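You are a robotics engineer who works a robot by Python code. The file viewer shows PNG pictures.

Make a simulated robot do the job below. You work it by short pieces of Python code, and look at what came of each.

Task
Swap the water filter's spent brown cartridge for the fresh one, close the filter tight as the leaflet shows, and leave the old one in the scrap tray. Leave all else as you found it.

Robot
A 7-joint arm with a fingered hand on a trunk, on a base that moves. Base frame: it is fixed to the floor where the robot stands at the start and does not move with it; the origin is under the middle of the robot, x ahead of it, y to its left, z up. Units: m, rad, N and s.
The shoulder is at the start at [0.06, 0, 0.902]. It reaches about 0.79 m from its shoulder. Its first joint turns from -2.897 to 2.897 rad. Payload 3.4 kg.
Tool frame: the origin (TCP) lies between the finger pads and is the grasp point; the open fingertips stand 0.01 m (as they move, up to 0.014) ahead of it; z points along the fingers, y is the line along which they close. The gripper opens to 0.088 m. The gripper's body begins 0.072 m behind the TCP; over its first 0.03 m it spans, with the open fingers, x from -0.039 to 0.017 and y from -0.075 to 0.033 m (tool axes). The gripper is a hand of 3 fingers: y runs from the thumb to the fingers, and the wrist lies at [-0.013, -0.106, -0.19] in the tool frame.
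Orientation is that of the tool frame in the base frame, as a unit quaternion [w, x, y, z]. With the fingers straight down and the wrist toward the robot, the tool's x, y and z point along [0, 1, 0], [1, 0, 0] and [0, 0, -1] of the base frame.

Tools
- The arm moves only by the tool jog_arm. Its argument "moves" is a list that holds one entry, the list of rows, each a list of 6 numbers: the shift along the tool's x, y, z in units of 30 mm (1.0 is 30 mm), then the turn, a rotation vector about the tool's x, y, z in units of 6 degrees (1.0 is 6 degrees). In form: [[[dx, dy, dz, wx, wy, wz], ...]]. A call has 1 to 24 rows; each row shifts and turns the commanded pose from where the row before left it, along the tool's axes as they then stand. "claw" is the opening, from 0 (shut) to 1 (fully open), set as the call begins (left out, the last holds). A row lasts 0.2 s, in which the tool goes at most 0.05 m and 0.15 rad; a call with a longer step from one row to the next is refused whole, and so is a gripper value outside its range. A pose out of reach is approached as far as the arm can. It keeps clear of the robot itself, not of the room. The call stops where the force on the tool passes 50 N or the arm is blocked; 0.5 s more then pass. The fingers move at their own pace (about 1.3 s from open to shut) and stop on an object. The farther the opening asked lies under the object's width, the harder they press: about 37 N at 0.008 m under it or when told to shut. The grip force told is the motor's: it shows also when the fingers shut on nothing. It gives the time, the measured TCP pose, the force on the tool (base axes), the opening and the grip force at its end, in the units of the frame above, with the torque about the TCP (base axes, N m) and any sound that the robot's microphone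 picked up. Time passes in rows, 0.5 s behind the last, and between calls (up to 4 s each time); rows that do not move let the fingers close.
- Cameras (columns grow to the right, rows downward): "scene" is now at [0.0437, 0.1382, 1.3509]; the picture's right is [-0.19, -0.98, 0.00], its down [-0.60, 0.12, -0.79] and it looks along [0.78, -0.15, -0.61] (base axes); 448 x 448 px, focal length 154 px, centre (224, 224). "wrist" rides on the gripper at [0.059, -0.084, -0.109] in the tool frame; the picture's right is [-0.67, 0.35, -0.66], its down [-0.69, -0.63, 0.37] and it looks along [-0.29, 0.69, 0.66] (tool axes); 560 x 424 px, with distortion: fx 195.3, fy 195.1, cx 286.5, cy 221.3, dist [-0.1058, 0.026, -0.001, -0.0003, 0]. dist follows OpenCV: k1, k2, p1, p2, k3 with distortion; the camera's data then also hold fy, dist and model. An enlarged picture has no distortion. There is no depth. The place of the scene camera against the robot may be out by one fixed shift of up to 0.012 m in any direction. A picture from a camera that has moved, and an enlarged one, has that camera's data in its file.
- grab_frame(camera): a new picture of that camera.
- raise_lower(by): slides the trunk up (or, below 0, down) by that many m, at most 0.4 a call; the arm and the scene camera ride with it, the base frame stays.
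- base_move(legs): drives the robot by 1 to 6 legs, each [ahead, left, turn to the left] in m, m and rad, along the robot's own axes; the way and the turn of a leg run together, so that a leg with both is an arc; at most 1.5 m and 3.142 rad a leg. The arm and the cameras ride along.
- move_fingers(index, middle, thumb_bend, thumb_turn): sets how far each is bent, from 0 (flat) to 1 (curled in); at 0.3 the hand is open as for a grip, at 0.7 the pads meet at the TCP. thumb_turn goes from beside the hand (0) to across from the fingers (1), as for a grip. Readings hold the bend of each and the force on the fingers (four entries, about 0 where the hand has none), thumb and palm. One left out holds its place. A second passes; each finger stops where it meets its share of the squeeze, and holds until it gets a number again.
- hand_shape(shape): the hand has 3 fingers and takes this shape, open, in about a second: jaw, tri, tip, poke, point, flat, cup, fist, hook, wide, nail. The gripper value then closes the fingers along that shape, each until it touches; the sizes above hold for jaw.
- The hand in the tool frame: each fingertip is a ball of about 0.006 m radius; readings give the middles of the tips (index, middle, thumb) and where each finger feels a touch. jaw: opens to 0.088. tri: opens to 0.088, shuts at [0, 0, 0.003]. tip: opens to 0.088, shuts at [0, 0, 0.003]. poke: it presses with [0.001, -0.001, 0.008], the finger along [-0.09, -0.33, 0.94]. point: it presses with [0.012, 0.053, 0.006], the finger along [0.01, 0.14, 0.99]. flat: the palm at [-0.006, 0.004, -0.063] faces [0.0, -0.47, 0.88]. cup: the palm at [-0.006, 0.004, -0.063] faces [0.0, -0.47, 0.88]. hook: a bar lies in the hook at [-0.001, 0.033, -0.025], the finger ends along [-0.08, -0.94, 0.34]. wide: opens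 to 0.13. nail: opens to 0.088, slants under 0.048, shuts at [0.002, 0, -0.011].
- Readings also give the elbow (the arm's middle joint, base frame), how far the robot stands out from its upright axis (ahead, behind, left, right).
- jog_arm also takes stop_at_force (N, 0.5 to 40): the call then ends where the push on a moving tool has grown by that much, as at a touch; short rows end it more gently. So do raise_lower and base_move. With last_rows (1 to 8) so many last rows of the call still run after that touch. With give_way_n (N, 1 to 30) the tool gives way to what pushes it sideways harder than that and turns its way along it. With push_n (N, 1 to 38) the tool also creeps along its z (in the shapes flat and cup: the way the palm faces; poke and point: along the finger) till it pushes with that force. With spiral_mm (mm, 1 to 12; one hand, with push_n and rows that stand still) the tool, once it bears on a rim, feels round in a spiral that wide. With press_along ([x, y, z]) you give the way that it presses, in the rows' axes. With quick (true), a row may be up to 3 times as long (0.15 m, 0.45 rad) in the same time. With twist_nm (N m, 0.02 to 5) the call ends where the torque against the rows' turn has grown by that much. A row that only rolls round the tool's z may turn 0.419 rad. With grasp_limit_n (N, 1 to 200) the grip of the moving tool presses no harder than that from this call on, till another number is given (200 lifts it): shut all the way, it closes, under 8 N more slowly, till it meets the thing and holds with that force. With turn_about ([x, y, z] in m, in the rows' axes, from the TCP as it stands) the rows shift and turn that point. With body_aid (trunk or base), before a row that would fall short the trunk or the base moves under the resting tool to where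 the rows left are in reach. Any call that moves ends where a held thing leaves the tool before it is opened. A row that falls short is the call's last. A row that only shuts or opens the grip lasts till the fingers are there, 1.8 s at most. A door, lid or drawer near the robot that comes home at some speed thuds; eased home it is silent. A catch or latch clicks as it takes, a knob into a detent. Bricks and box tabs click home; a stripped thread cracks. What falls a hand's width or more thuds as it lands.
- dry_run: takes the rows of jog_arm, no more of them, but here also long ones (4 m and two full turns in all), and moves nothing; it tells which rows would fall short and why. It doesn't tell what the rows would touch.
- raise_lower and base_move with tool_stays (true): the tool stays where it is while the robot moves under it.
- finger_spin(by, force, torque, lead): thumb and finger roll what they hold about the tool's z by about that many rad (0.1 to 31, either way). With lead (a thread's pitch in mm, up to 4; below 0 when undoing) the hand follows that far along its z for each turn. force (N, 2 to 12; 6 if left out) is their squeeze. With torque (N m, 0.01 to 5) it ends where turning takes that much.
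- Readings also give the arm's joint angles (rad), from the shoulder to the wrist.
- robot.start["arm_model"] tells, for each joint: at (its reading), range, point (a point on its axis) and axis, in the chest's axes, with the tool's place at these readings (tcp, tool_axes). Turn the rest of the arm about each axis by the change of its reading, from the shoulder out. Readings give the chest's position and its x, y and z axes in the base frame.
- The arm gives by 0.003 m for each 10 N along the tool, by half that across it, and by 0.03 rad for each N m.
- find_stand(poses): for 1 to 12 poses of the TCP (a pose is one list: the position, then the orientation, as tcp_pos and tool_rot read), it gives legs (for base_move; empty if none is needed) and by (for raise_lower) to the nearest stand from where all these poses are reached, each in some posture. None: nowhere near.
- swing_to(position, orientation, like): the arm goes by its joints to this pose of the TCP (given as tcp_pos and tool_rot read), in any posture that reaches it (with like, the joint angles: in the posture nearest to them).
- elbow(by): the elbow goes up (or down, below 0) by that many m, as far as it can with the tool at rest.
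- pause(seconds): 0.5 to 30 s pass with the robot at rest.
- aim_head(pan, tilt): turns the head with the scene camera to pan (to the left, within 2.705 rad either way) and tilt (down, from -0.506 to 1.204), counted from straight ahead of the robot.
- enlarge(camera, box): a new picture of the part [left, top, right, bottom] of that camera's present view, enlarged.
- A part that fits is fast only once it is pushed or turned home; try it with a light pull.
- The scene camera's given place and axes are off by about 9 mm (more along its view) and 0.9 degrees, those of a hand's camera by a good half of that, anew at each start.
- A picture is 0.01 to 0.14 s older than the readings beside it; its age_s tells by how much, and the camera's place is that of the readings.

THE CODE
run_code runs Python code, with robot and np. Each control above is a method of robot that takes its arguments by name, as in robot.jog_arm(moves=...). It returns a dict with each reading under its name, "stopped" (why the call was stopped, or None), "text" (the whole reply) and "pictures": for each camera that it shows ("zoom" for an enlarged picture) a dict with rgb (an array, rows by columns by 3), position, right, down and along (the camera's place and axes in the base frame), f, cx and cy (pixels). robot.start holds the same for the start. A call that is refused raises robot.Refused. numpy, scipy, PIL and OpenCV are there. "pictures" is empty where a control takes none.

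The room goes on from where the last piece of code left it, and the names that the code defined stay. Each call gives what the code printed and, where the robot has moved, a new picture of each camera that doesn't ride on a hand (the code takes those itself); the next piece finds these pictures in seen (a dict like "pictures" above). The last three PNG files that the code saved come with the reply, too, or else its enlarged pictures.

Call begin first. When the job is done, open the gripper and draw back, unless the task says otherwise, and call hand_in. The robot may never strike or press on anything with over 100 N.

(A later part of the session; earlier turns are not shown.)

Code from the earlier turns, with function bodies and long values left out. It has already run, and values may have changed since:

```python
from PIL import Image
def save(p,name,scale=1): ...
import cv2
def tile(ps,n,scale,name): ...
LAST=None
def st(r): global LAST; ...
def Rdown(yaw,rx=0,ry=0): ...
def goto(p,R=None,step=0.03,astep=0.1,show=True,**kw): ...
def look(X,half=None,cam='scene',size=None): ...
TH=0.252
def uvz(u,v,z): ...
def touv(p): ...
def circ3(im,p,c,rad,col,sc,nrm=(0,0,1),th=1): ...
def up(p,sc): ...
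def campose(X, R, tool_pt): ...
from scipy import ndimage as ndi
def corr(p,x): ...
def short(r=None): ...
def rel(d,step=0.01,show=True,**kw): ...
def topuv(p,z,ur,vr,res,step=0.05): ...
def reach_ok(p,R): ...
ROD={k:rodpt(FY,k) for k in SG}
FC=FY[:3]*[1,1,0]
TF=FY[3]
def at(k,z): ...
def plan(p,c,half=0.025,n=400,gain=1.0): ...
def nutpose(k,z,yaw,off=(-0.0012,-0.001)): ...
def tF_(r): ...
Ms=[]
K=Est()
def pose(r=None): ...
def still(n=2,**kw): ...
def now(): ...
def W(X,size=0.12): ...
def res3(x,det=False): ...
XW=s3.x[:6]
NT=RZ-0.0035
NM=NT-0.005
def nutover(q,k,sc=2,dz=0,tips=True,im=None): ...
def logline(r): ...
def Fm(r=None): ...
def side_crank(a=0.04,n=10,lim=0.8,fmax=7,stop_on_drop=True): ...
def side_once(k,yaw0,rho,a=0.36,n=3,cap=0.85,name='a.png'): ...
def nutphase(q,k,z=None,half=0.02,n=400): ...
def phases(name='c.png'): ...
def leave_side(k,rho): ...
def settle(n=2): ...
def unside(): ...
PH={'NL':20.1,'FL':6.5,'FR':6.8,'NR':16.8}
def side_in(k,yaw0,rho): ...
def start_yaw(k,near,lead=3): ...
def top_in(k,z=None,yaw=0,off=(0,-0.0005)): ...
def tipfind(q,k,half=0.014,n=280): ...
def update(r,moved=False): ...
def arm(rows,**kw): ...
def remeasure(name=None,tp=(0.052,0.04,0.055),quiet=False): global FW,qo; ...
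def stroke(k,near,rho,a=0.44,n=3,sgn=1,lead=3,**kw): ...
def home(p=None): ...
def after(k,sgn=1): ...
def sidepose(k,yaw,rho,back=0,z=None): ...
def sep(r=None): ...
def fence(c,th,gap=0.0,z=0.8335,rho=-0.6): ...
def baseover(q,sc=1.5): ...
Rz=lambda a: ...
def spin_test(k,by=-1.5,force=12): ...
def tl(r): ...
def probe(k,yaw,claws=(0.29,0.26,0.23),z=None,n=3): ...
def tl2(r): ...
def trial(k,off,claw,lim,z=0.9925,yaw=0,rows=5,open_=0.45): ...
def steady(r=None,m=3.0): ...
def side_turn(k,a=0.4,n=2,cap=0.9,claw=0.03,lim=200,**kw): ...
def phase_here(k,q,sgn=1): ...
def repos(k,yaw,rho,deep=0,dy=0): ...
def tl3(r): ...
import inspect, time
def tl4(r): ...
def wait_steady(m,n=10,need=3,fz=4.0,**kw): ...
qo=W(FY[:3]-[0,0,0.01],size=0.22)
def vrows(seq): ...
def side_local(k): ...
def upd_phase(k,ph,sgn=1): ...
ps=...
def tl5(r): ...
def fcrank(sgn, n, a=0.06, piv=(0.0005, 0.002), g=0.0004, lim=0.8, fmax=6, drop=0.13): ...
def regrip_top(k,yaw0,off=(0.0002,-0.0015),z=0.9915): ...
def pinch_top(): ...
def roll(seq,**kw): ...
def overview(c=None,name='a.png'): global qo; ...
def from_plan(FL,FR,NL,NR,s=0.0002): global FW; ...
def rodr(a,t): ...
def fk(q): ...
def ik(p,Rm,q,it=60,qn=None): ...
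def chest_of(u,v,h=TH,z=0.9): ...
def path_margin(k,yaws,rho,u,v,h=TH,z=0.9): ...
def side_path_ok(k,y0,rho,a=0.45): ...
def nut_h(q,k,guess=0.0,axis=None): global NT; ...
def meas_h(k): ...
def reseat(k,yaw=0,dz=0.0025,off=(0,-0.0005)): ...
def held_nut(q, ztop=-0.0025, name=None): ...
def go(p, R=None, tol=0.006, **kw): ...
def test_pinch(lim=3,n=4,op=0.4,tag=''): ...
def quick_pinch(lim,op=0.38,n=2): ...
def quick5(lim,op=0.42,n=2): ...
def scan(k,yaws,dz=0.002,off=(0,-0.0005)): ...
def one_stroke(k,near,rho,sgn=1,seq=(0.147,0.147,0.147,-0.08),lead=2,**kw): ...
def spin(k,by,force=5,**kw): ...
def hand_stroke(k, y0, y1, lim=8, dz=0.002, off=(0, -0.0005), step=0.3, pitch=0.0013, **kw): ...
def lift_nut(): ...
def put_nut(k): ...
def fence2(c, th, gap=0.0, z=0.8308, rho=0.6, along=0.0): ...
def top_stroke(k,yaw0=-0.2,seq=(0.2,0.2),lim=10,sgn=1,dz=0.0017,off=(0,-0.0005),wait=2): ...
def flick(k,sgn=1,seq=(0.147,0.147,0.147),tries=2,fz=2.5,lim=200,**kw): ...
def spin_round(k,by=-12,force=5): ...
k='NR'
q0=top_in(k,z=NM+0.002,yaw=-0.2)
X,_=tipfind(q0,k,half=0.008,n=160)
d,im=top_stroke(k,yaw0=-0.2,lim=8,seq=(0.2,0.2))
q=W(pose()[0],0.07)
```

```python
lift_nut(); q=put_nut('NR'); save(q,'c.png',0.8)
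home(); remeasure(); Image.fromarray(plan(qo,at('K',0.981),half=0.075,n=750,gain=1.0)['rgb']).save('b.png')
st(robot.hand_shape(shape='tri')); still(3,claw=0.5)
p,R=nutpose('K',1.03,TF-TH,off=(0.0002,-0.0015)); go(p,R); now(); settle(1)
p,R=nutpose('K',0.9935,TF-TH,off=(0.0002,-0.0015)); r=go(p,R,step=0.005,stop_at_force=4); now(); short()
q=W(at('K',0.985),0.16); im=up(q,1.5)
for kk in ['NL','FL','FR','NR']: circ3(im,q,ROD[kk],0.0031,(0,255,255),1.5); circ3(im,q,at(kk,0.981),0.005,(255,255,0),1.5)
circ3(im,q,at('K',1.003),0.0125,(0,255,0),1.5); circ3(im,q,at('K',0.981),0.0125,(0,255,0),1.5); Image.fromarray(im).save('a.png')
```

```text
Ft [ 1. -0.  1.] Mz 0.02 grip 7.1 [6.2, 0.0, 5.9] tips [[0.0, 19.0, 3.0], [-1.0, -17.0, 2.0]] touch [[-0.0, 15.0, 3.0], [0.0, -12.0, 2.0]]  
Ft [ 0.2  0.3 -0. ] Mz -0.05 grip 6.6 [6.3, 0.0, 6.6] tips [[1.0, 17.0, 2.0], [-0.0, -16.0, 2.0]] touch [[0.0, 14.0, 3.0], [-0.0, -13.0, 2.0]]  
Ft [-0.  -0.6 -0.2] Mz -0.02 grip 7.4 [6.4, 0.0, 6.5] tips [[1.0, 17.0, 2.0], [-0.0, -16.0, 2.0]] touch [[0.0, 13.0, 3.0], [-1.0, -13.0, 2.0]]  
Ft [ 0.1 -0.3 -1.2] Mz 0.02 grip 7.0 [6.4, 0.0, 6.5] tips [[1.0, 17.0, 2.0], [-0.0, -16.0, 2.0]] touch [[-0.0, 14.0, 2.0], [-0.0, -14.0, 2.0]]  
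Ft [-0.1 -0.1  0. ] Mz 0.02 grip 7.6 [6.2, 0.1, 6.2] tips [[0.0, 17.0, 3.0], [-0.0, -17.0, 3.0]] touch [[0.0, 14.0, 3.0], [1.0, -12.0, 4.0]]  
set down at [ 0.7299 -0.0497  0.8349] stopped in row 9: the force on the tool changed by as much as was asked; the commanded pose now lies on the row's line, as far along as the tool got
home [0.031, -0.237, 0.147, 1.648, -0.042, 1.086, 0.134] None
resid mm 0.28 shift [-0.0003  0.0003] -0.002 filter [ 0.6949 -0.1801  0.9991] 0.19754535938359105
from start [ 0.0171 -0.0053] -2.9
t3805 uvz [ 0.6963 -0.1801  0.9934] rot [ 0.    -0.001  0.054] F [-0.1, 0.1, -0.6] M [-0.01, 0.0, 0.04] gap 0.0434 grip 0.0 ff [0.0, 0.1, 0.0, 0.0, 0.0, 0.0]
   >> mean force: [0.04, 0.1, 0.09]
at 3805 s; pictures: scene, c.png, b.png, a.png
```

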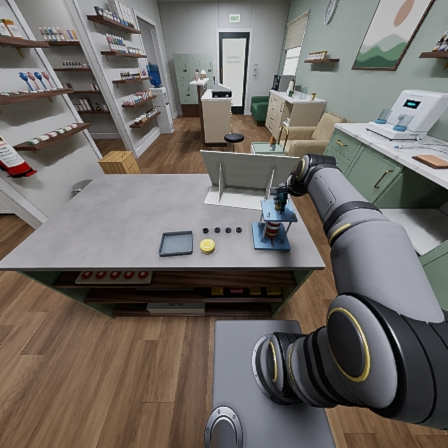

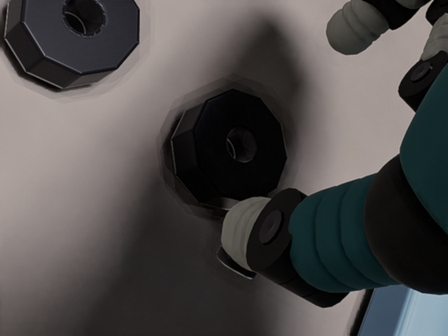

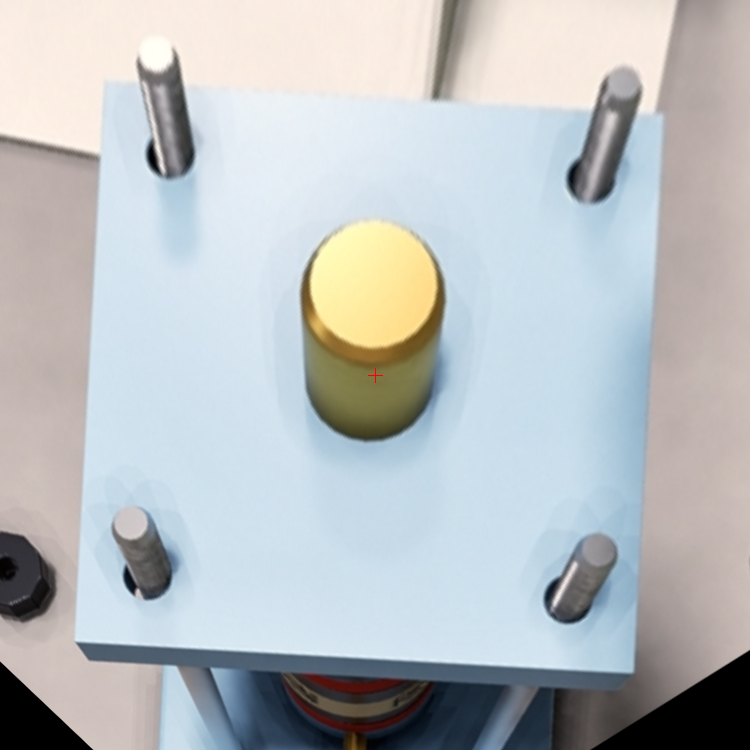

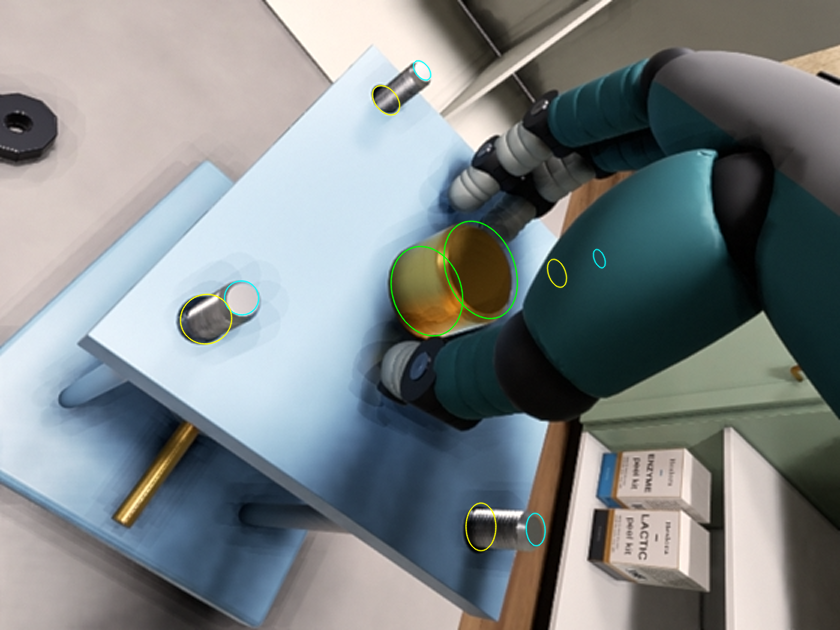

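```python
K.fixedgrip=False
tl5(still(3,claw=0,grasp_limit_n=7)); tl5(still(3,claw=0,grasp_limit_n=14))
qP0=W(at('K',0.985),0.16); PL0=pose()
if steady(m=2) and np.linalg.norm(tF_(LAST))<4:
    for i in range(5):
        r=rel([0,0,0.006],step=0.003,show=False); tl5(r)
        if np.linalg.norm(tF_(r))>9 or r['stopped']: break
qP1=W(pose()[0]+[0,0,-0.008],0.16); tile([qP0,qP1],2,1.3,'a.png'); save(look(at('K',0.97),size=0.22),'b.png',1.3)
```

```text
yaw -0.05 Ft [-0.1 -0.1  0. ] Mz 0.03 g 5.6 [3.3, 2.2, 5.1] tips [[8, 14, 4], [-7, 15, 3], [0, -18, 3]] touch [[5, 12, 4], [-4, 11, 3], [1, -14, 3]]  
yaw -0.05 Ft [-0.1  0.2 -0. ] Mz -0.03 g 12.2 [6.3, 6.0, 11.4] tips [[8, 14, 3], [-7, 15, 3], [0, -17, 2]] touch [[6, 10, 2], [-6, 11, 3], [1, -14, 2]]  
yaw -0.05 Ft [-0.8 -0.4  3.8] Mz 0.07 g 14.2 [6.9, 6.2, 12.8] tips [[6, 14, 3], [-8, 14, 3], [0, -17, 2]] touch [[6, 12, 3], [-6, 11, 3], [1, -12, 2]]  
yaw -0.05 Ft [-1.   0.8  3.4] Mz 0.06 g 14.0 [6.8, 6.3, 13.0] tips [[6, 14, 3], [-8, 14, 3], [0, -18, 3]] touch [[5, 12, 4], [-6, 11, 3], [1, -13, 4]]  
yaw -0.05 Ft [0.3 0.1 3.6] Mz -0.02 g 13.5 [7.1, 6.1, 12.8] tips [[6, 14, 3], [-8, 14, 3], [0, -18, 3]] touch [[6, 12, 3], [-6, 11, 3], [1, -13, 3]]  
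yaw -0.05 Ft [ 0.4 -0.6  3.6] Mz 0.05 g 13.6 [7.0, 6.0, 13.1] tips [[6, 14, 3], [-8, 14, 3], [0, -18, 3]] touch [[6, 12, 3], [-7, 12, 4], [1, -13, 3]]  
yaw -0.05 Ft [-0.6 -0.   3.5] Mz -0.01 g 13.7 [7.6, 6.1, 12.6] tips [[8, 15, 3], [-8, 14, 3], [1, -17, 2]] touch [[6, 12, 2], [-6, 11, 3], [1, -12, 4]]
at 3812 s; pictures: scene, a.png, b.png
```

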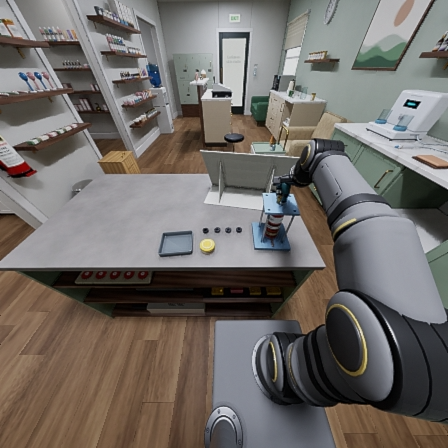

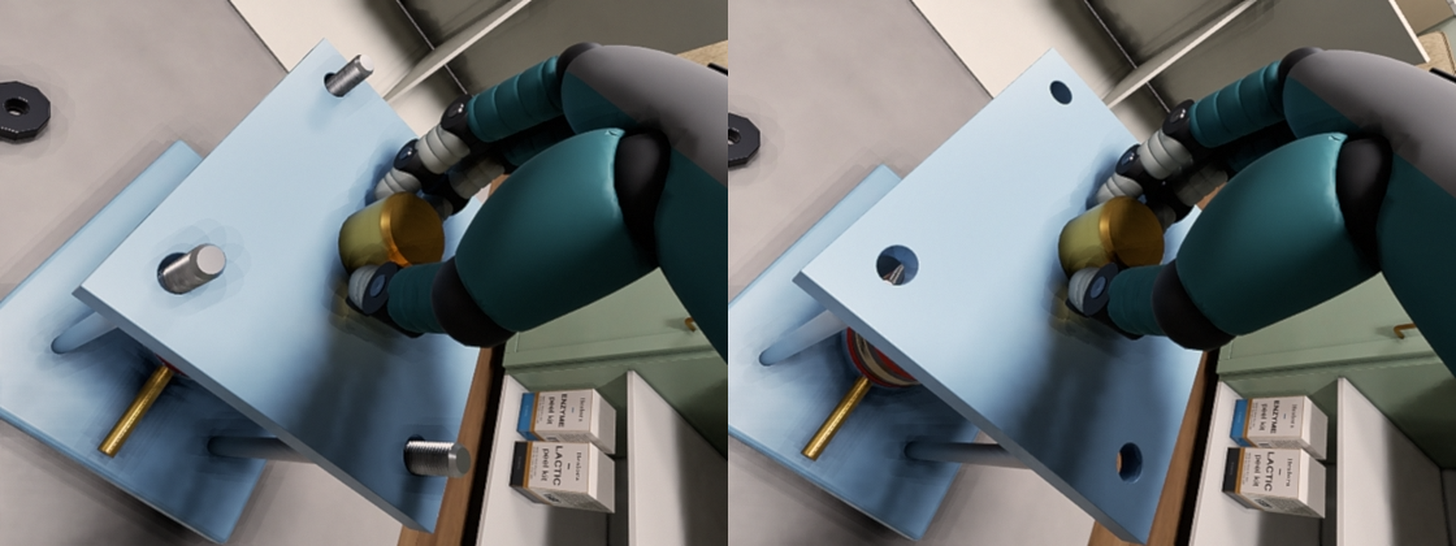

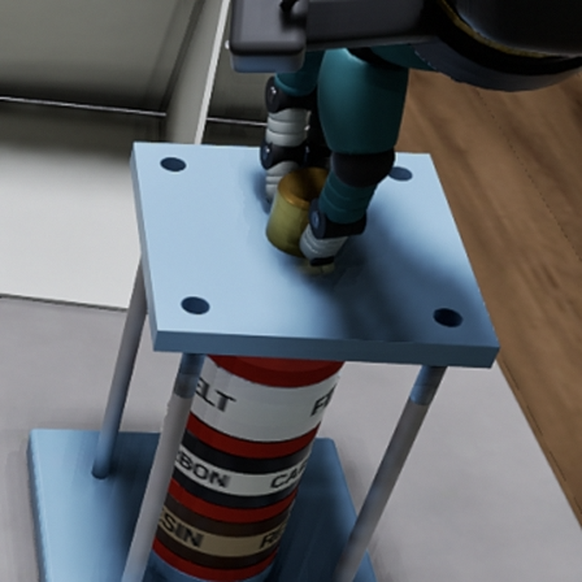

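```python
rel([0,0,0.03],step=0.01,show=False); R=pose()[1]
save(look(at('K',0.97),size=0.22),'b.png',1.3)
for p in [uvz(0.68,-0.03,1.05),uvz(0.70,0.06,0.94),uvz(0.795,0.20,0.885)]:
    assert reach_ok(p,R); go(p,R,step=0.02)
now(); tl5(LAST); save(look(uvz(0.78,0.2,0.84),size=0.35),'a.png',1.3)
go(uvz(0.795,0.20,0.86),R,step=0.008)
r=goto(uvz(0.795,0.20,0.836),R,step=0.002,stop_at_force=3,show=False); short(r)
save(W(pose()[0],0.16),'c.png',1.0)
```

```text
yaw -0.05 Ft [-0.3  0.3  3.9] Mz -0.01 g 14.0 [8.3, 6.5, 12.6] tips [[8, 15, 4], [-8, 14, 3], [0, -17, 2]] touch [[6, 12, 3], [-7, 11, 4], [0, -13, 2]]  
t3824 uvz [0.7932 0.1979 0.8458] rot [ 0.002 -0.001  0.052] F [0.4, -0.2, -2.7] M [-0.01, 0.01, 0.0] gap 0.0181 grip 14.4 ff [8.6, 6.9, 0.1, 0.0, 13.2, 0.0]
   >> touch: [[0.0056, 0.0116, 0.003], [-0.0049, 0.0109, 0.0036], [0.0002, -0.0133, 0.003]]
   >> stopped in row 10: the force on the tool changed by as much as was asked; the commanded pose now lies on the row's line, as far along as the tool got
at 3824 s; pictures: scene, b.png, a.png, c.png
```

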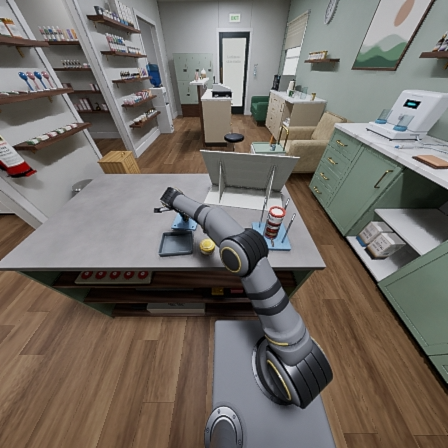

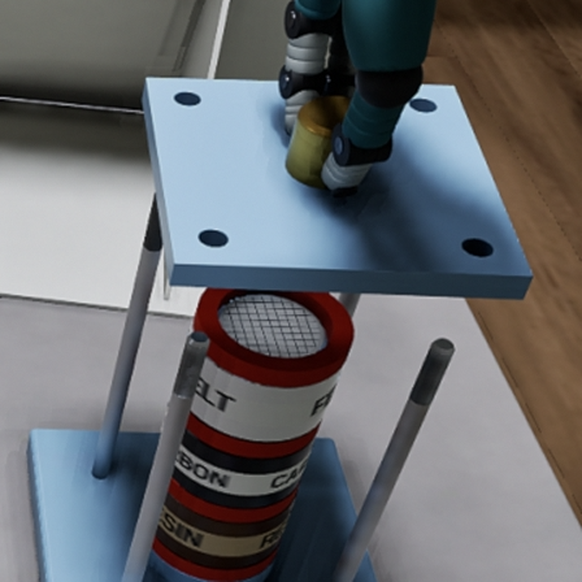

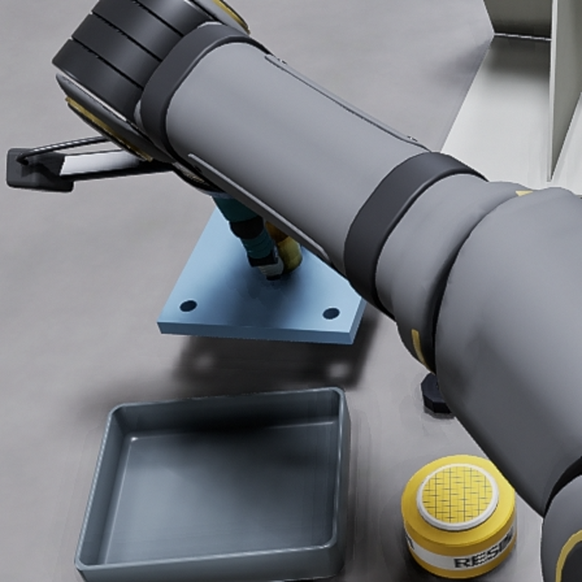

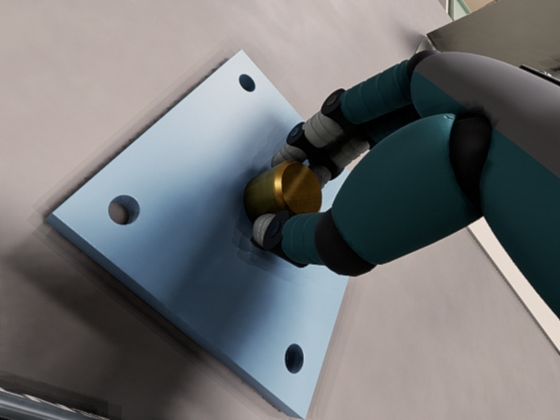

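```python
for i in range(4):
    r=rel([0,0,-0.0012],show=False); print(touv(np.array(r['tcp_pos'])),end=' '); tl5(r)
    if tF_(r)[2]<0.5: break
PLP=pose(); still(4,claw=0.5); K.fixedgrip=True; rel([0,0,0.04],show=False); now()
q=W(uvz(0.793,0.198,0.83),0.16); save(q,'c.png',1.0)
go(uvz(0.70,0.06,0.94),R); go(uvz(0.66,-0.04,1.05),R); st(robot.hand_shape(shape='jaw')); still(2,claw=1); home(); remeasure()
im=plan(qo,at('K',0.971),half=0.06,n=750,gain=1.0)['rgb']; Image.fromarray(im).save('b.png')
save(look(at('K',0.92),size=0.24),'a.png',1.6)
```

```text
[0.7937 0.1988 0.8466] yaw -0.05 Ft [-0.8 -0.5  1.1] Mz 0.0 g 13.9 [8.4, 7.1, 13.2] tips [[8, 15, 3], [-8, 13, 3], [0, -17, 2]] touch [[6, 12, 3], [-5, 12, 4], [0, -13, 2]]  
[0.7935 0.1988 0.8463] yaw -0.05 Ft [-0.1  1.7 -2.3] Mz -0.01 g 14.0 [9.6, 8.2, 13.2] tips [[8, 15, 3], [-8, 14, 3], [0, -17, 2]] touch [[6, 12, 3], [-4, 11, 4], [0, -13, 2]]  
home [0.04, -0.232, 0.159, 1.639, -0.047, 1.091, 0.136] None
resid mm 0.17 shift [-0.0002 -0.0005] 0.0 filter [ 0.6949 -0.1802  0.9991] 0.1976310849283682
from start [ 0.017  -0.0054] -2.9
at 3844 s; pictures: scene, c.png, b.png, a.png
```

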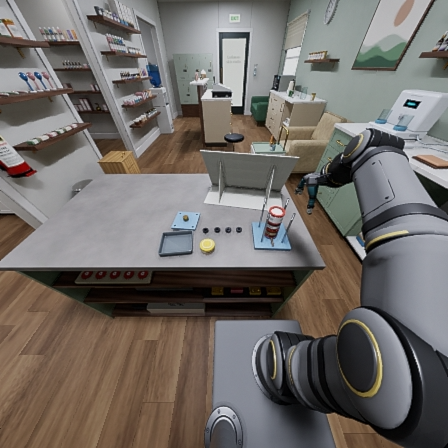

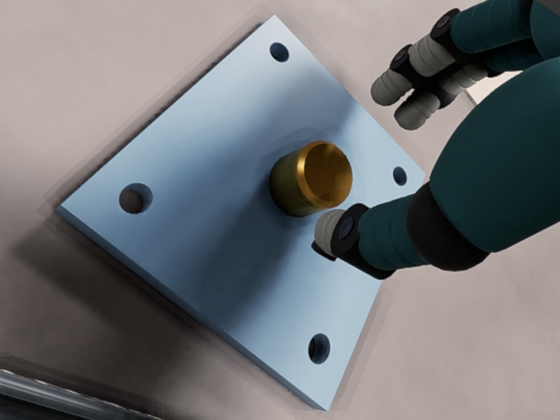

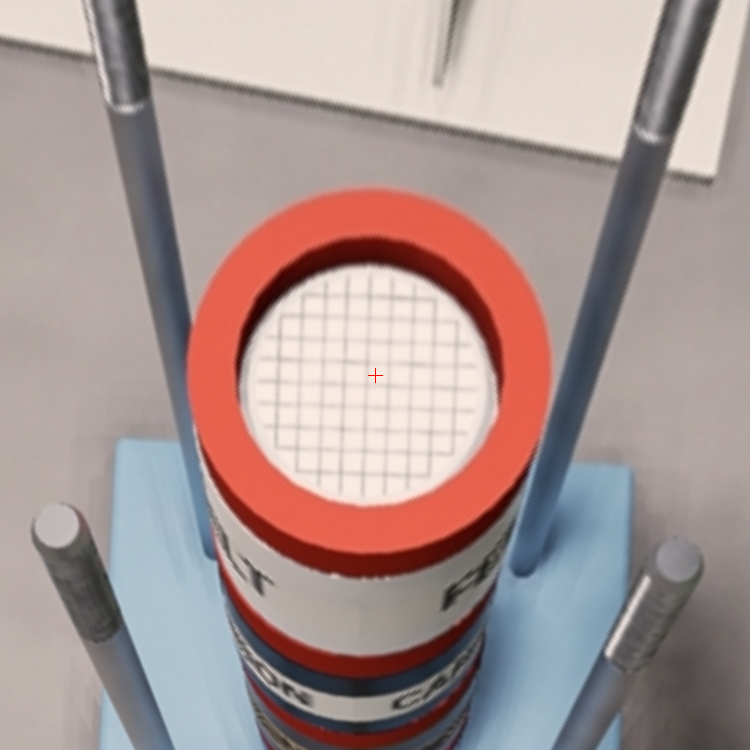

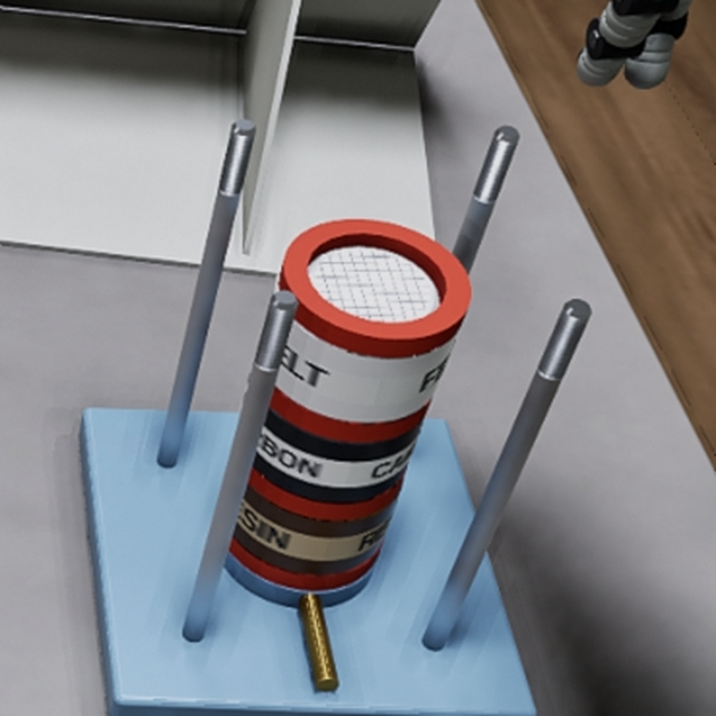

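```python
from scipy.optimize import minimize
def circfit(q,c,radii,half=0.036,n=480,search=0.005,free_r=False,show=True):
    cu=touv(c); im=topuv(q,cu[2],(cu[0]-half,cu[0]+half),(cu[1]-half,cu[1]+half),2*half/n,step=None)[:n,:n]; s_=2*half/n
    g=ndi.gaussian_filter(np.log(im.astype(float)+20),(1.6,1.6,0)); gy,gx=np.gradient(g,axis=(0,1))
    ts=np.linspace(0,2*np.pi,120,endpoint=False); cs,sn=np.cos(ts),np.sin(ts)
    def score(x,sc=1.0):
        tot=0
        for rr in radii:
            px=n/2+x[0]+cs*rr*sc/s_; py=n/2+x[1]+sn*rr*sc/s_
            ax=np.stack([ndi.map_coordinates(gx[...,j],[py,px],order=1) for j in range(3)]); ay=np.stack([ndi.map_coordinates(gy[...,j],[py,px],order=1) for j in range(3)])
            rad=np.sqrt(((ax*cs+ay*sn)**2).sum(0)); tan=np.sqrt(((-ax*sn+ay*cs)**2).sum(0))
            tot+=np.sqrt(np.clip(rad-2*tan,0,0.12)).mean()
        return -tot
    m=search/s_; G=np.arange(-m,m+0.1,3.0); cand=sorted(((score([a,b]),a,b) for a in G for b in G))[:4]
    f=(lambda x:score(x[:2],1+x[2]/200)) if free_r else score
    best=min((minimize(f,x0,method='Nelder-Mead',options={'initial_simplex':np.array(x0)+np.vstack([np.zeros(len(x0)),1.5*np.eye(len(x0))]),'xatol':0.1,'fatol':1e-4}) for x0 in [[a,b]+([0] if free_r else []) for _,a,b in cand]),key=lambda r:r.fun)
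    x=best.x; sc=1+x[2]/200 if free_r else 1.0; im=np.ascontiguousarray((255*(im/255.)**0.8).astype(np.uint8))
    for rr in radii:
        for t in ts[::2]: cv2.circle(im,(int(round(n/2+x[0]+np.cos(t)*rr*sc/s_)),int(round(n/2+x[1]+np.sin(t)*rr*sc/s_))),1,(0,255,0),-1)
    return np.array(c)+uvz(-x[1]*s_,-x[0]*s_,0),sc,-best.fun,im
for rr in [0.0291,0.0213]:
    X,sc,s,im=circfit(qo,at('K',0.971),[rr],free_r=True); print('r %.4f'%(rr*sc),(touv(X-at('K',0.971))*1000).round(1),s)
print([(kk,(touv(tipfind(qo,kk)[0]-ROD[kk])*1000).round(1)[:2]) for kk in ['NL','FL','FR','NR']])
OFFC=np.array([-0.001,-0.003])
def cpose(c,z,yaw=None,off=None,tilt=0):
    off=OFFC if off is None else off; R=Rdown(TF if yaw is None else yaw,0,tilt)
    return np.array([c[0],c[1],z])-R.apply([off[0],off[1],0]),R
p,R=cpose(FC,1.02); go(p,R); now(); settle(1)
p,R=cpose(FC,0.9505); r=go(p,R,step=0.008,stop_at_force=3); now(); short()
q=W(at('K',0.96),0.13); X,sc,s,im=circfit(q,at('K',0.971),[0.0291,0.0213]); print('ring in tool',(pose()[1].inv().apply(X-pose()[0])*1000).round(1),s)
Image.fromarray(im).save('b.png'); save(q,'a.png',1.3); save(look(at('K',0.96),size=0.22),'c.png',1.2)
```

```text
r 0.0290 [0.7 1.  0. ] 0.29907673484441744
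r 0.0217 [0.6 1.  0. ] 0.33577438104813345
[('NL', array([-0.3, -0.3])), ('FL', array([-0. , -0.3])), ('FR', array([-0.2, -0.5])), ('NR', array([-0.2, -0.6]))]
t3852 uvz [ 0.6983 -0.1791  0.9509] rot [0.    0.    0.054] F [0.0, -0.2, -1.0] M [-0.01, -0.01, 0.0] gap 0.0829 grip 0.1 ff [0.0, 0.0, 0.1, 0.0, 0.0, 0.0]
   >> mean force: [-0.08, -0.26, -0.14]
ring in tool [ -0.8  -4.1 -20.1] 0.3151475445906269
at 3852 s; pictures: scene, b.png, a.png, c.png
```

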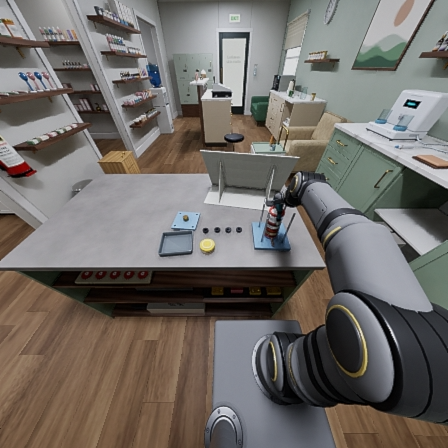

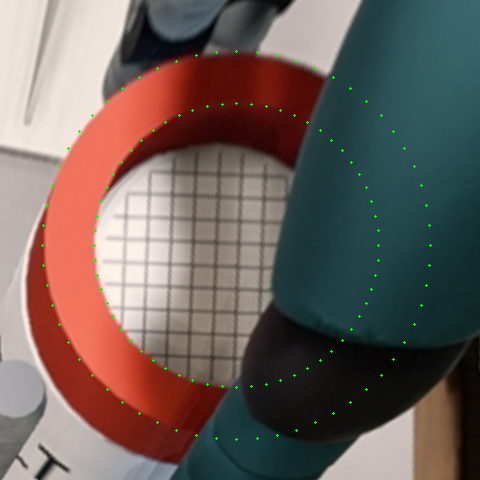

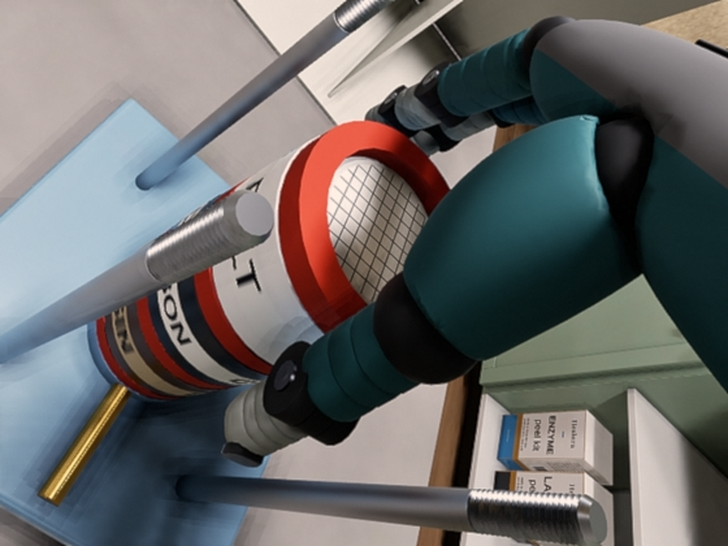

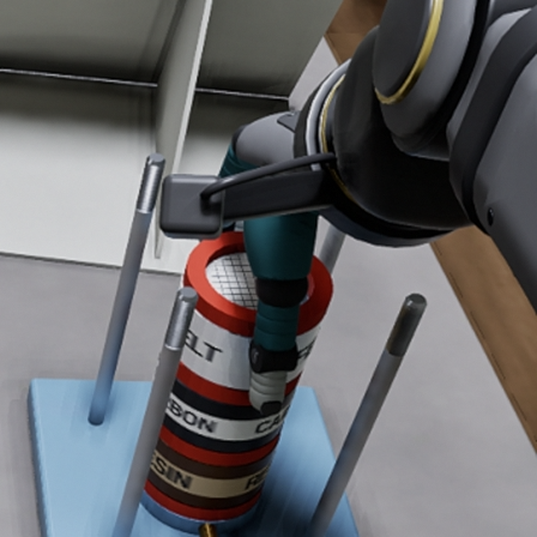

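```python
def grip_cart(lim=10):
    K.fixedgrip=False
    still(2,claw=0.8)
    for i in range(6):
        r=still(2,claw=0,grasp_limit_n=3)
        if r['finger forces'][4]>1 and r['finger forces'][0]+r['finger forces'][1]>1: break
    tl5(r); r=still(3,claw=0,grasp_limit_n=lim); tl5(r); return r
grip_cart()
qF0=W(at('K',0.96),0.13); X,sc,s,im=circfit(qF0,at('K',0.971),[0.029,0.0217]); print('ring in tool',(pose()[1].inv().apply(X-pose()[0])*1000).round(1),s)
if np.linalg.norm(tF_(LAST))<3:
    for i in range(3):
        r=rel([0,0,0.006],step=0.003,show=False); tl5(r)
        if np.linalg.norm(tF_(r))>5: break
qF1=W(pose()[0]+[0,0,0.01],0.13); tile([qF0,qF1],2,1.2,'a.png'); save(look(at('K',0.95),size=0.2),'c.png',1.2)
```

```text
yaw -0.05 Ft [-0.1 -0.3  0.1] Mz 0.0 g 2.7 [1.7, 1.3, 3.0] tips [[6, 30, 3], [-9, 29, 3], [0, -38, 2]] touch [[4, 24, 3], [-9, 25, 4], [-1, -32, 3]]  
yaw -0.05 Ft [ 0.1 -0.2 -0.2] Mz -0.03 g 9.9 [6.3, 3.6, 9.8] tips [[5, 29, 3], [-10, 28, 3], [0, -36, 3]] touch [[4, 25, 3], [-9, 25, 3], [-1, -32, 4]]  
ring in tool [ -1.3  -2.9 -20.1] 0.31745444494786745
yaw -0.05 Ft [-0.1 -0.   0.3] Mz 0.0 g 9.9 [6.3, 3.5, 9.8] tips [[5, 29, 3], [-10, 28, 3], [0, -36, 3]] touch [[4, 25, 4], [-9, 25, 3], [-1, -32, 3]]  
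yaw -0.05 Ft [-0.5 -0.7  0.9] Mz 0.02 g 10.2 [6.2, 3.5, 9.8] tips [[5, 29, 3], [-10, 28, 3], [0, -36, 3]] touch [[4, 24, 3], [-9, 24, 3], [-1, -32, 2]]  
yaw -0.05 Ft [ 0.4 -0.4  0.9] Mz -0.01 g 10.3 [6.3, 3.7, 9.8] tips [[5, 29, 3], [-10, 28, 3], [0, -36, 3]] touch [[4, 25, 3], [-9, 25, 4], [-1, -32, 3]]
at 3858 s; pictures: scene, a.png, c.png
```

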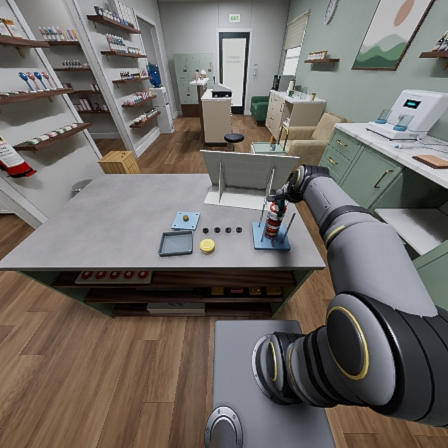

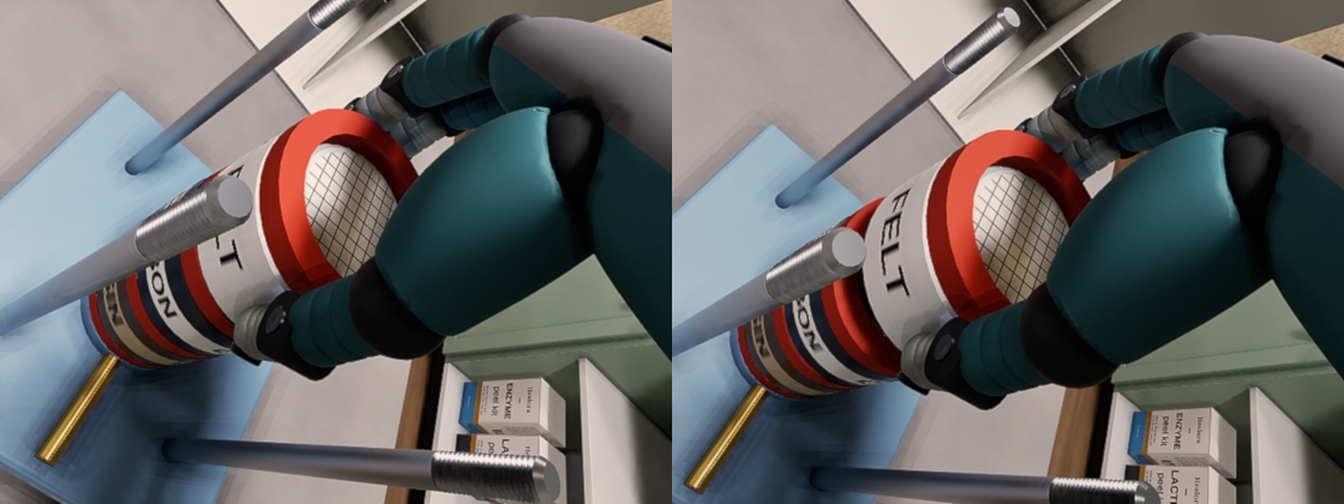

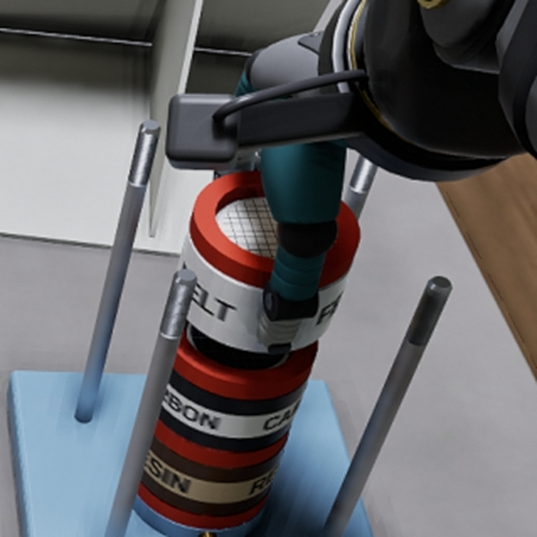

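```python
def lower_to_touch(zmin,f0,thr=1.2,step=0.001):
    # go down in small steps until the load is taken over
    t,R=pose(); r=goto([t[0],t[1],zmin],R,step=0.002,stop_at_force=thr,show=False); print('touch at',touv(np.array(r['tcp_pos'])),bool(r['stopped']))
    for i in range(4):
        r=rel([0,0,-step],show=False); print('  z %.4f'%r['tcp_pos'][2],tF_(r).round(1))
        if tF_(r)[2]<f0: break
    return r
def release_cart(up=0.04):
    still(3,claw=0,grasp_limit_n=2); still(5,claw=0.97); K.fixedgrip=True; rel([0,0,up],show=False)
CP={'felt':uvz(0.63,-0.05,0),'carbon':uvz(0.63,0.02,0)}; ZC={}
def park_cart(name):
    R=pose()[1]; t=pose()[0]; go([t[0],t[1],1.04],R,step=0.012)
    p,R=cpose(CP[name],1.04); go(p,R,step=0.018); p,R=cpose(CP[name],0.86); go(p,R,step=0.018); now()
    lower_to_touch(0.835,-0.3); ZC[name]=LAST['tcp_pos'][2]
    release_cart(); now(); q=W(CP[name]+[0,0,0.85],0.13)
    p,R=cpose(CP[name],1.04); go(p,R); return q
q=park_cart('felt'); save(q,'b.png',1.0)
p,R=cpose(FC,1.04); go(p,R); now(); settle(1)
p,R=cpose(FC,0.9135); r=go(p,R,step=0.008,stop_at_force=3); now(); short()
q=W(at('K',0.923),0.13); X,sc,s,im=circfit(q,at('K',0.934),[0.029,0.0217]); print('ring in tool',(pose()[1].inv().apply(X-pose()[0])*1000).round(1),s)
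Image.fromarray(np.hstack([np.asarray(Image.fromarray(im).resize((420,420))),q['rgb']])).save('a.png'); save(look(at('K',0.95),size=0.26),'c.png',1.2)
```

```text
touch at [ 0.6346 -0.0503  0.8408] True
  z 0.8430 [-0.2  0.6  0.7]
  z 0.8427 [ 0.4 -1.3 -1.7]
Traceback (most recent call last):
  File "code183", line 17, in <module>
    q=park_cart('felt'); save(q,'b.png',1.0)
  File "code183", line 15, in park_cart
    release_cart(); now(); q=W(CP[name]+[0,0,0.85],0.13)
                             ~^^^^^^^^^^^^^^^^^^^^^^^^^^
  File "code51", line 46, in W
    z=wshot(X,size); z2=withpose(z,K.p,K.R); q=corr(z2,XW); q['raw']=z2; q['t']=K.p.copy(); q['R']=K.R; return q
                        ~~~~~~~~^^^^^^^^^^^
  File "code51", line 44, in withpose
    q=dict(z); q['position']=t+R.apply(CP); q['right'],q['down'],q['along']=(R*CR).as_matrix().T; return q
                               ~~~~~~~^^^^
IndexError: tuple index out of range
at 3876 s; pictures: scene, 4027_zoom.png
```

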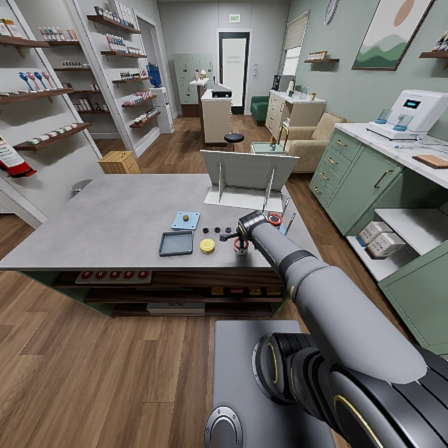

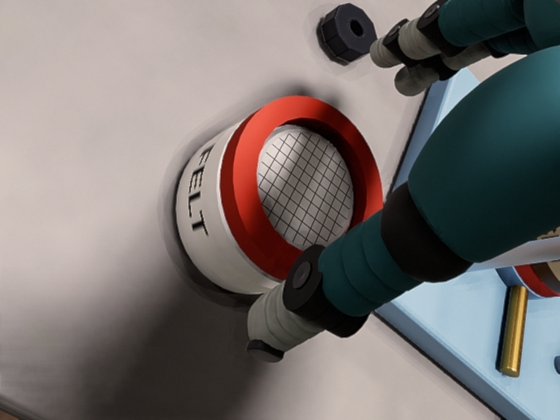

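```python
import linecache
CPK=dict(CP)
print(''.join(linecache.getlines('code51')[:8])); print(type(ps),len(ps),ps[:1], len(Ms), XW)
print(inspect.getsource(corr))
for nm in ['qF0','qP0']:
    q_=globals()[nm]; print(q_['R'].inv().apply(q_['raw']['position']-q_['t']))
```

```text
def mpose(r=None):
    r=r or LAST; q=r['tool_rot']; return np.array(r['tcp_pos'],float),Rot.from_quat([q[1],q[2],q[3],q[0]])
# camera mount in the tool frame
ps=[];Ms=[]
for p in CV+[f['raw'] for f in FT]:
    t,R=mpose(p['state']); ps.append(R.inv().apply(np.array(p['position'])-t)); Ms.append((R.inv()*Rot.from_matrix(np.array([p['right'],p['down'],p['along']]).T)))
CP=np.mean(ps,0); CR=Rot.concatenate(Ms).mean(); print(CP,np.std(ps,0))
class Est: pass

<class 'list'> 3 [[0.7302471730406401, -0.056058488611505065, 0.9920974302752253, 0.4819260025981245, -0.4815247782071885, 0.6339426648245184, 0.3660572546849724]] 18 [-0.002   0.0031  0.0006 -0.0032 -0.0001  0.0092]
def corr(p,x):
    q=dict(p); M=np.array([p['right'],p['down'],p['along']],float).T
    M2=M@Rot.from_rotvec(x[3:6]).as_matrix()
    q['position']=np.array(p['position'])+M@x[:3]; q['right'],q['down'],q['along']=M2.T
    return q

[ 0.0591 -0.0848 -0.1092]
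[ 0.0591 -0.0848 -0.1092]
at 3876 s; pictures: none, as the robot has not moved
```

```python
CP=qF0['R'].inv().apply(qF0['raw']['position']-qF0['t']); print(CP)
def park_cart(name):
    R=pose()[1]; t=pose()[0]; go([t[0],t[1],1.04],R,step=0.012)
    p,R=cpose(CPK[name],1.04); go(p,R,step=0.018); p,R=cpose(CPK[name],0.86); go(p,R,step=0.018); now()
    lower_to_touch(0.835,-0.3); ZC[name]=LAST['tcp_pos'][2]
    release_cart(); now(); q=W(CPK[name]+[0,0,0.85],0.13)
    p,R=cpose(CPK[name],1.04); go(p,R); return q
p,R=cpose(CPK['felt'],1.04); go(p,R)
p,R=cpose(FC,1.04); go(p,R); now(); settle(1)
p,R=cpose(FC,0.9135); r=go(p,R,step=0.008,stop_at_force=3); now(); short()
q=W(at('K',0.923),0.13); X,sc,s,im=circfit(q,at('K',0.934),[0.029,0.0217]); print('ring in tool',(pose()[1].inv().apply(X-pose()[0])*1000).round(1),s)
Image.fromarray(np.hstack([np.asarray(Image.fromarray(im).resize((420,420))),q['rgb']])).save('a.png'); save(look(at('K',0.95),size=0.26),'c.png',1.2)
```

```text
[ 0.0591 -0.0848 -0.1092]
t3888 uvz [ 0.6982 -0.1791  0.9136] rot [0.    0.    0.056] F [0.1, -0.3, 0.1] M [0.0, 0.01, 0.04] gap 0.0859 grip 0.1 ff [0.0, 0.0, 0.0, 0.0, 0.1, 0.1]
   >> mean force: [0.44, 0.03, -0.19]
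ring in tool [  1.2  -3.3 -20.4] 0.1569905152275088
at 3888 s; pictures: scene, a.png, c.png
```

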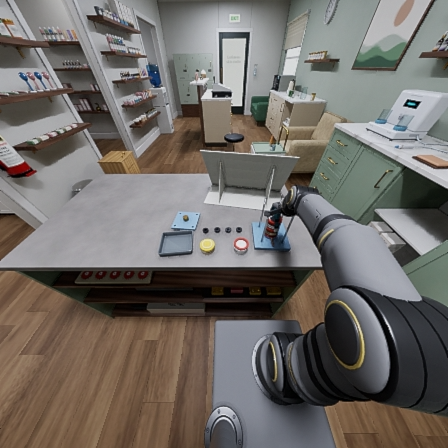

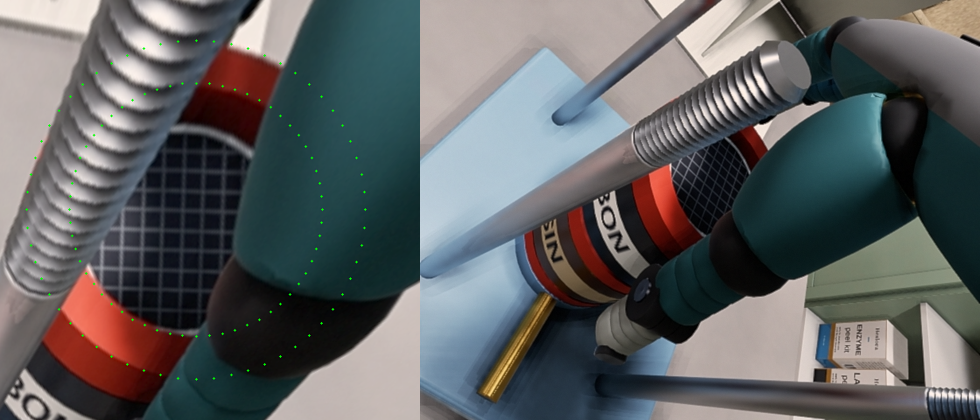

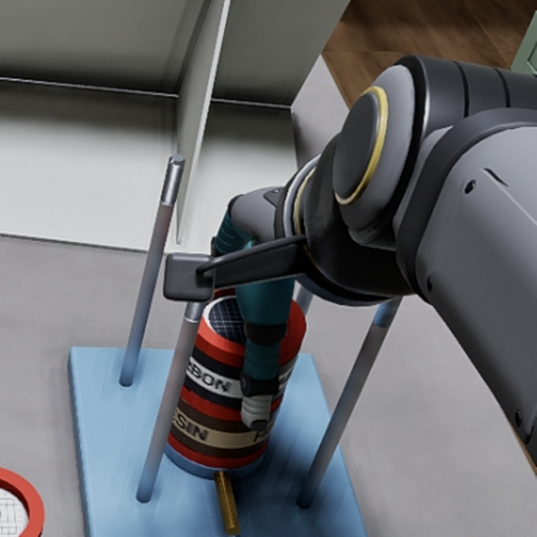

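```python
grip_cart()
if np.linalg.norm(tF_(LAST))<3:
    for i in range(3):
        r=rel([0,0,0.007],step=0.003,show=False); tl5(r)
        if np.linalg.norm(tF_(r))>5: break
q=W(pose()[0]+[0,0,0.0],0.13); save(q,'a.png',1.2); save(look(at('K',0.92),size=0.2),'c.png',1.2)
```

```text
yaw -0.06 Ft [-0.2 -0.1  0. ] Mz -0.03 g 3.1 [2.0, 1.3, 3.5] tips [[5, 31, 3], [-9, 30, 3], [0, -35, 1]] touch [[4, 27, 3], [-8, 26, 3], [-1, -31, 2]]  
yaw -0.06 Ft [ 0.  -0.4 -0.2] Mz -0.01 g 10.5 [5.9, 2.7, 9.2] tips [[5, 30, 4], [-9, 30, 3], [0, -34, 3]] touch [[5, 27, 4], [-9, 26, 4], [0, -30, 4]]  
yaw -0.06 Ft [-0.2 -1.3  1.4] Mz 0.0 g 10.2 [5.9, 2.9, 8.9] tips [[5, 30, 4], [-9, 30, 3], [0, -34, 3]] touch [[4, 27, 3], [-9, 25, 3], [0, -30, 3]]  
yaw -0.06 Ft [0.2 0.6 0.9] Mz 0.0 g 9.8 [5.8, 3.0, 9.0] tips [[5, 30, 4], [-9, 30, 3], [0, -34, 3]] touch [[4, 27, 3], [-8, 26, 2], [0, -30, 3]]  
yaw -0.06 Ft [ 1.  -0.   1.6] Mz 0.01 g 9.9 [5.9, 3.0, 8.9] tips [[5, 30, 4], [-9, 30, 3], [0, -34, 3]] touch [[4, 27, 4], [-9, 26, 2], [0, -30, 3]]
at 3895 s; pictures: scene, a.png, c.png
```

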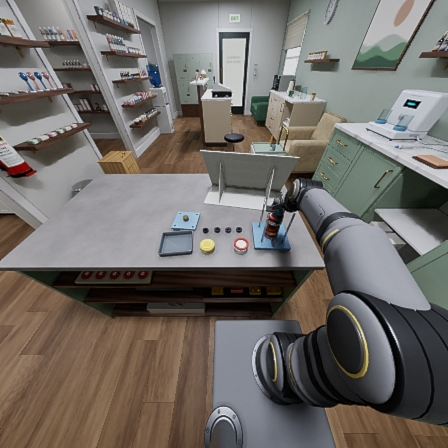

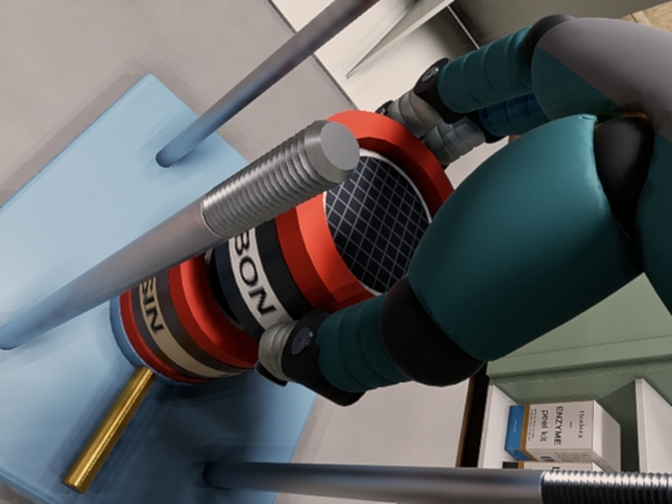

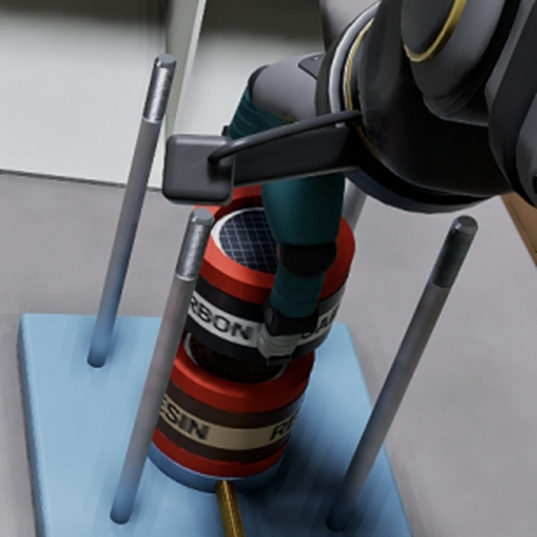

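```python
q=park_cart('carbon'); save(q,'c.png',1.0)
def view_at(X,tp=(0.035,0.0,0.06),size=0.12,yaw=None):
    R=Rdown(TH if yaw is None else yaw); go(campose(X,R,tp),R); now(); settle(1); return W(X,size)
cy=uvz(0.632,0.089,0.857); qy=view_at(cy,tp=(0.05,-0.02,0.06))
for z,rr in [(0.857,0.0182),(0.857,0.0208),(0.8535,0.028)]:
    X,sc,s,im=circfit(qy,cy*[1,1,0]+[0,0,z],[rr],free_r=True); print('z',z,'r %.4f'%(rr*sc),touv(X),round(s,3))
X,sc,s,imy=circfit(qy,cy,[0.0182,0.0208]); YC=X.copy()
go(pose()[0]*[1,1,0]+[0,0,1.04],Rdown(TH))
qb=view_at(at('K',0.897),tp=(0.05,-0.03,0.13),size=0.2)
for z,rr in [(0.897,0.029),(0.897,0.0217),(0.891,0.0182)]:
    X,sc,s,im=circfit(qb,at('K',z),[rr],free_r=True); print('z',z,'r %.4f'%(rr*sc),(touv(X-at('K',z))*1000).round(1),round(s,3))
X,sc,s,imb=circfit(qb,at('K',0.897),[0.029,0.0217])
Image.fromarray(np.hstack([imy,imb])).save('a.png'); save(qb,'b.png',1.3)
```

```text
touch at [0.6331 0.0207 0.8418] True
  z 0.8409 [-0.4 -1.  -0.5]
z 0.857 r 0.0180 [0.6327 0.0846 0.857 ] 0.254
z 0.857 r 0.0208 [0.6321 0.0847 0.857 ] 0.326
z 0.8535 r 0.0282 [0.6329 0.0847 0.8535] 0.282
z 0.897 r 0.0286 [ 1.1 -0.1  0. ] 0.327
z 0.897 r 0.0214 [ 1.1 -0.1  0. ] 0.323
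z 0.891 r 0.0180 [ 1.4 -0.5  0. ] 0.345
at 3925 s; pictures: scene, c.png, a.png, b.png
```

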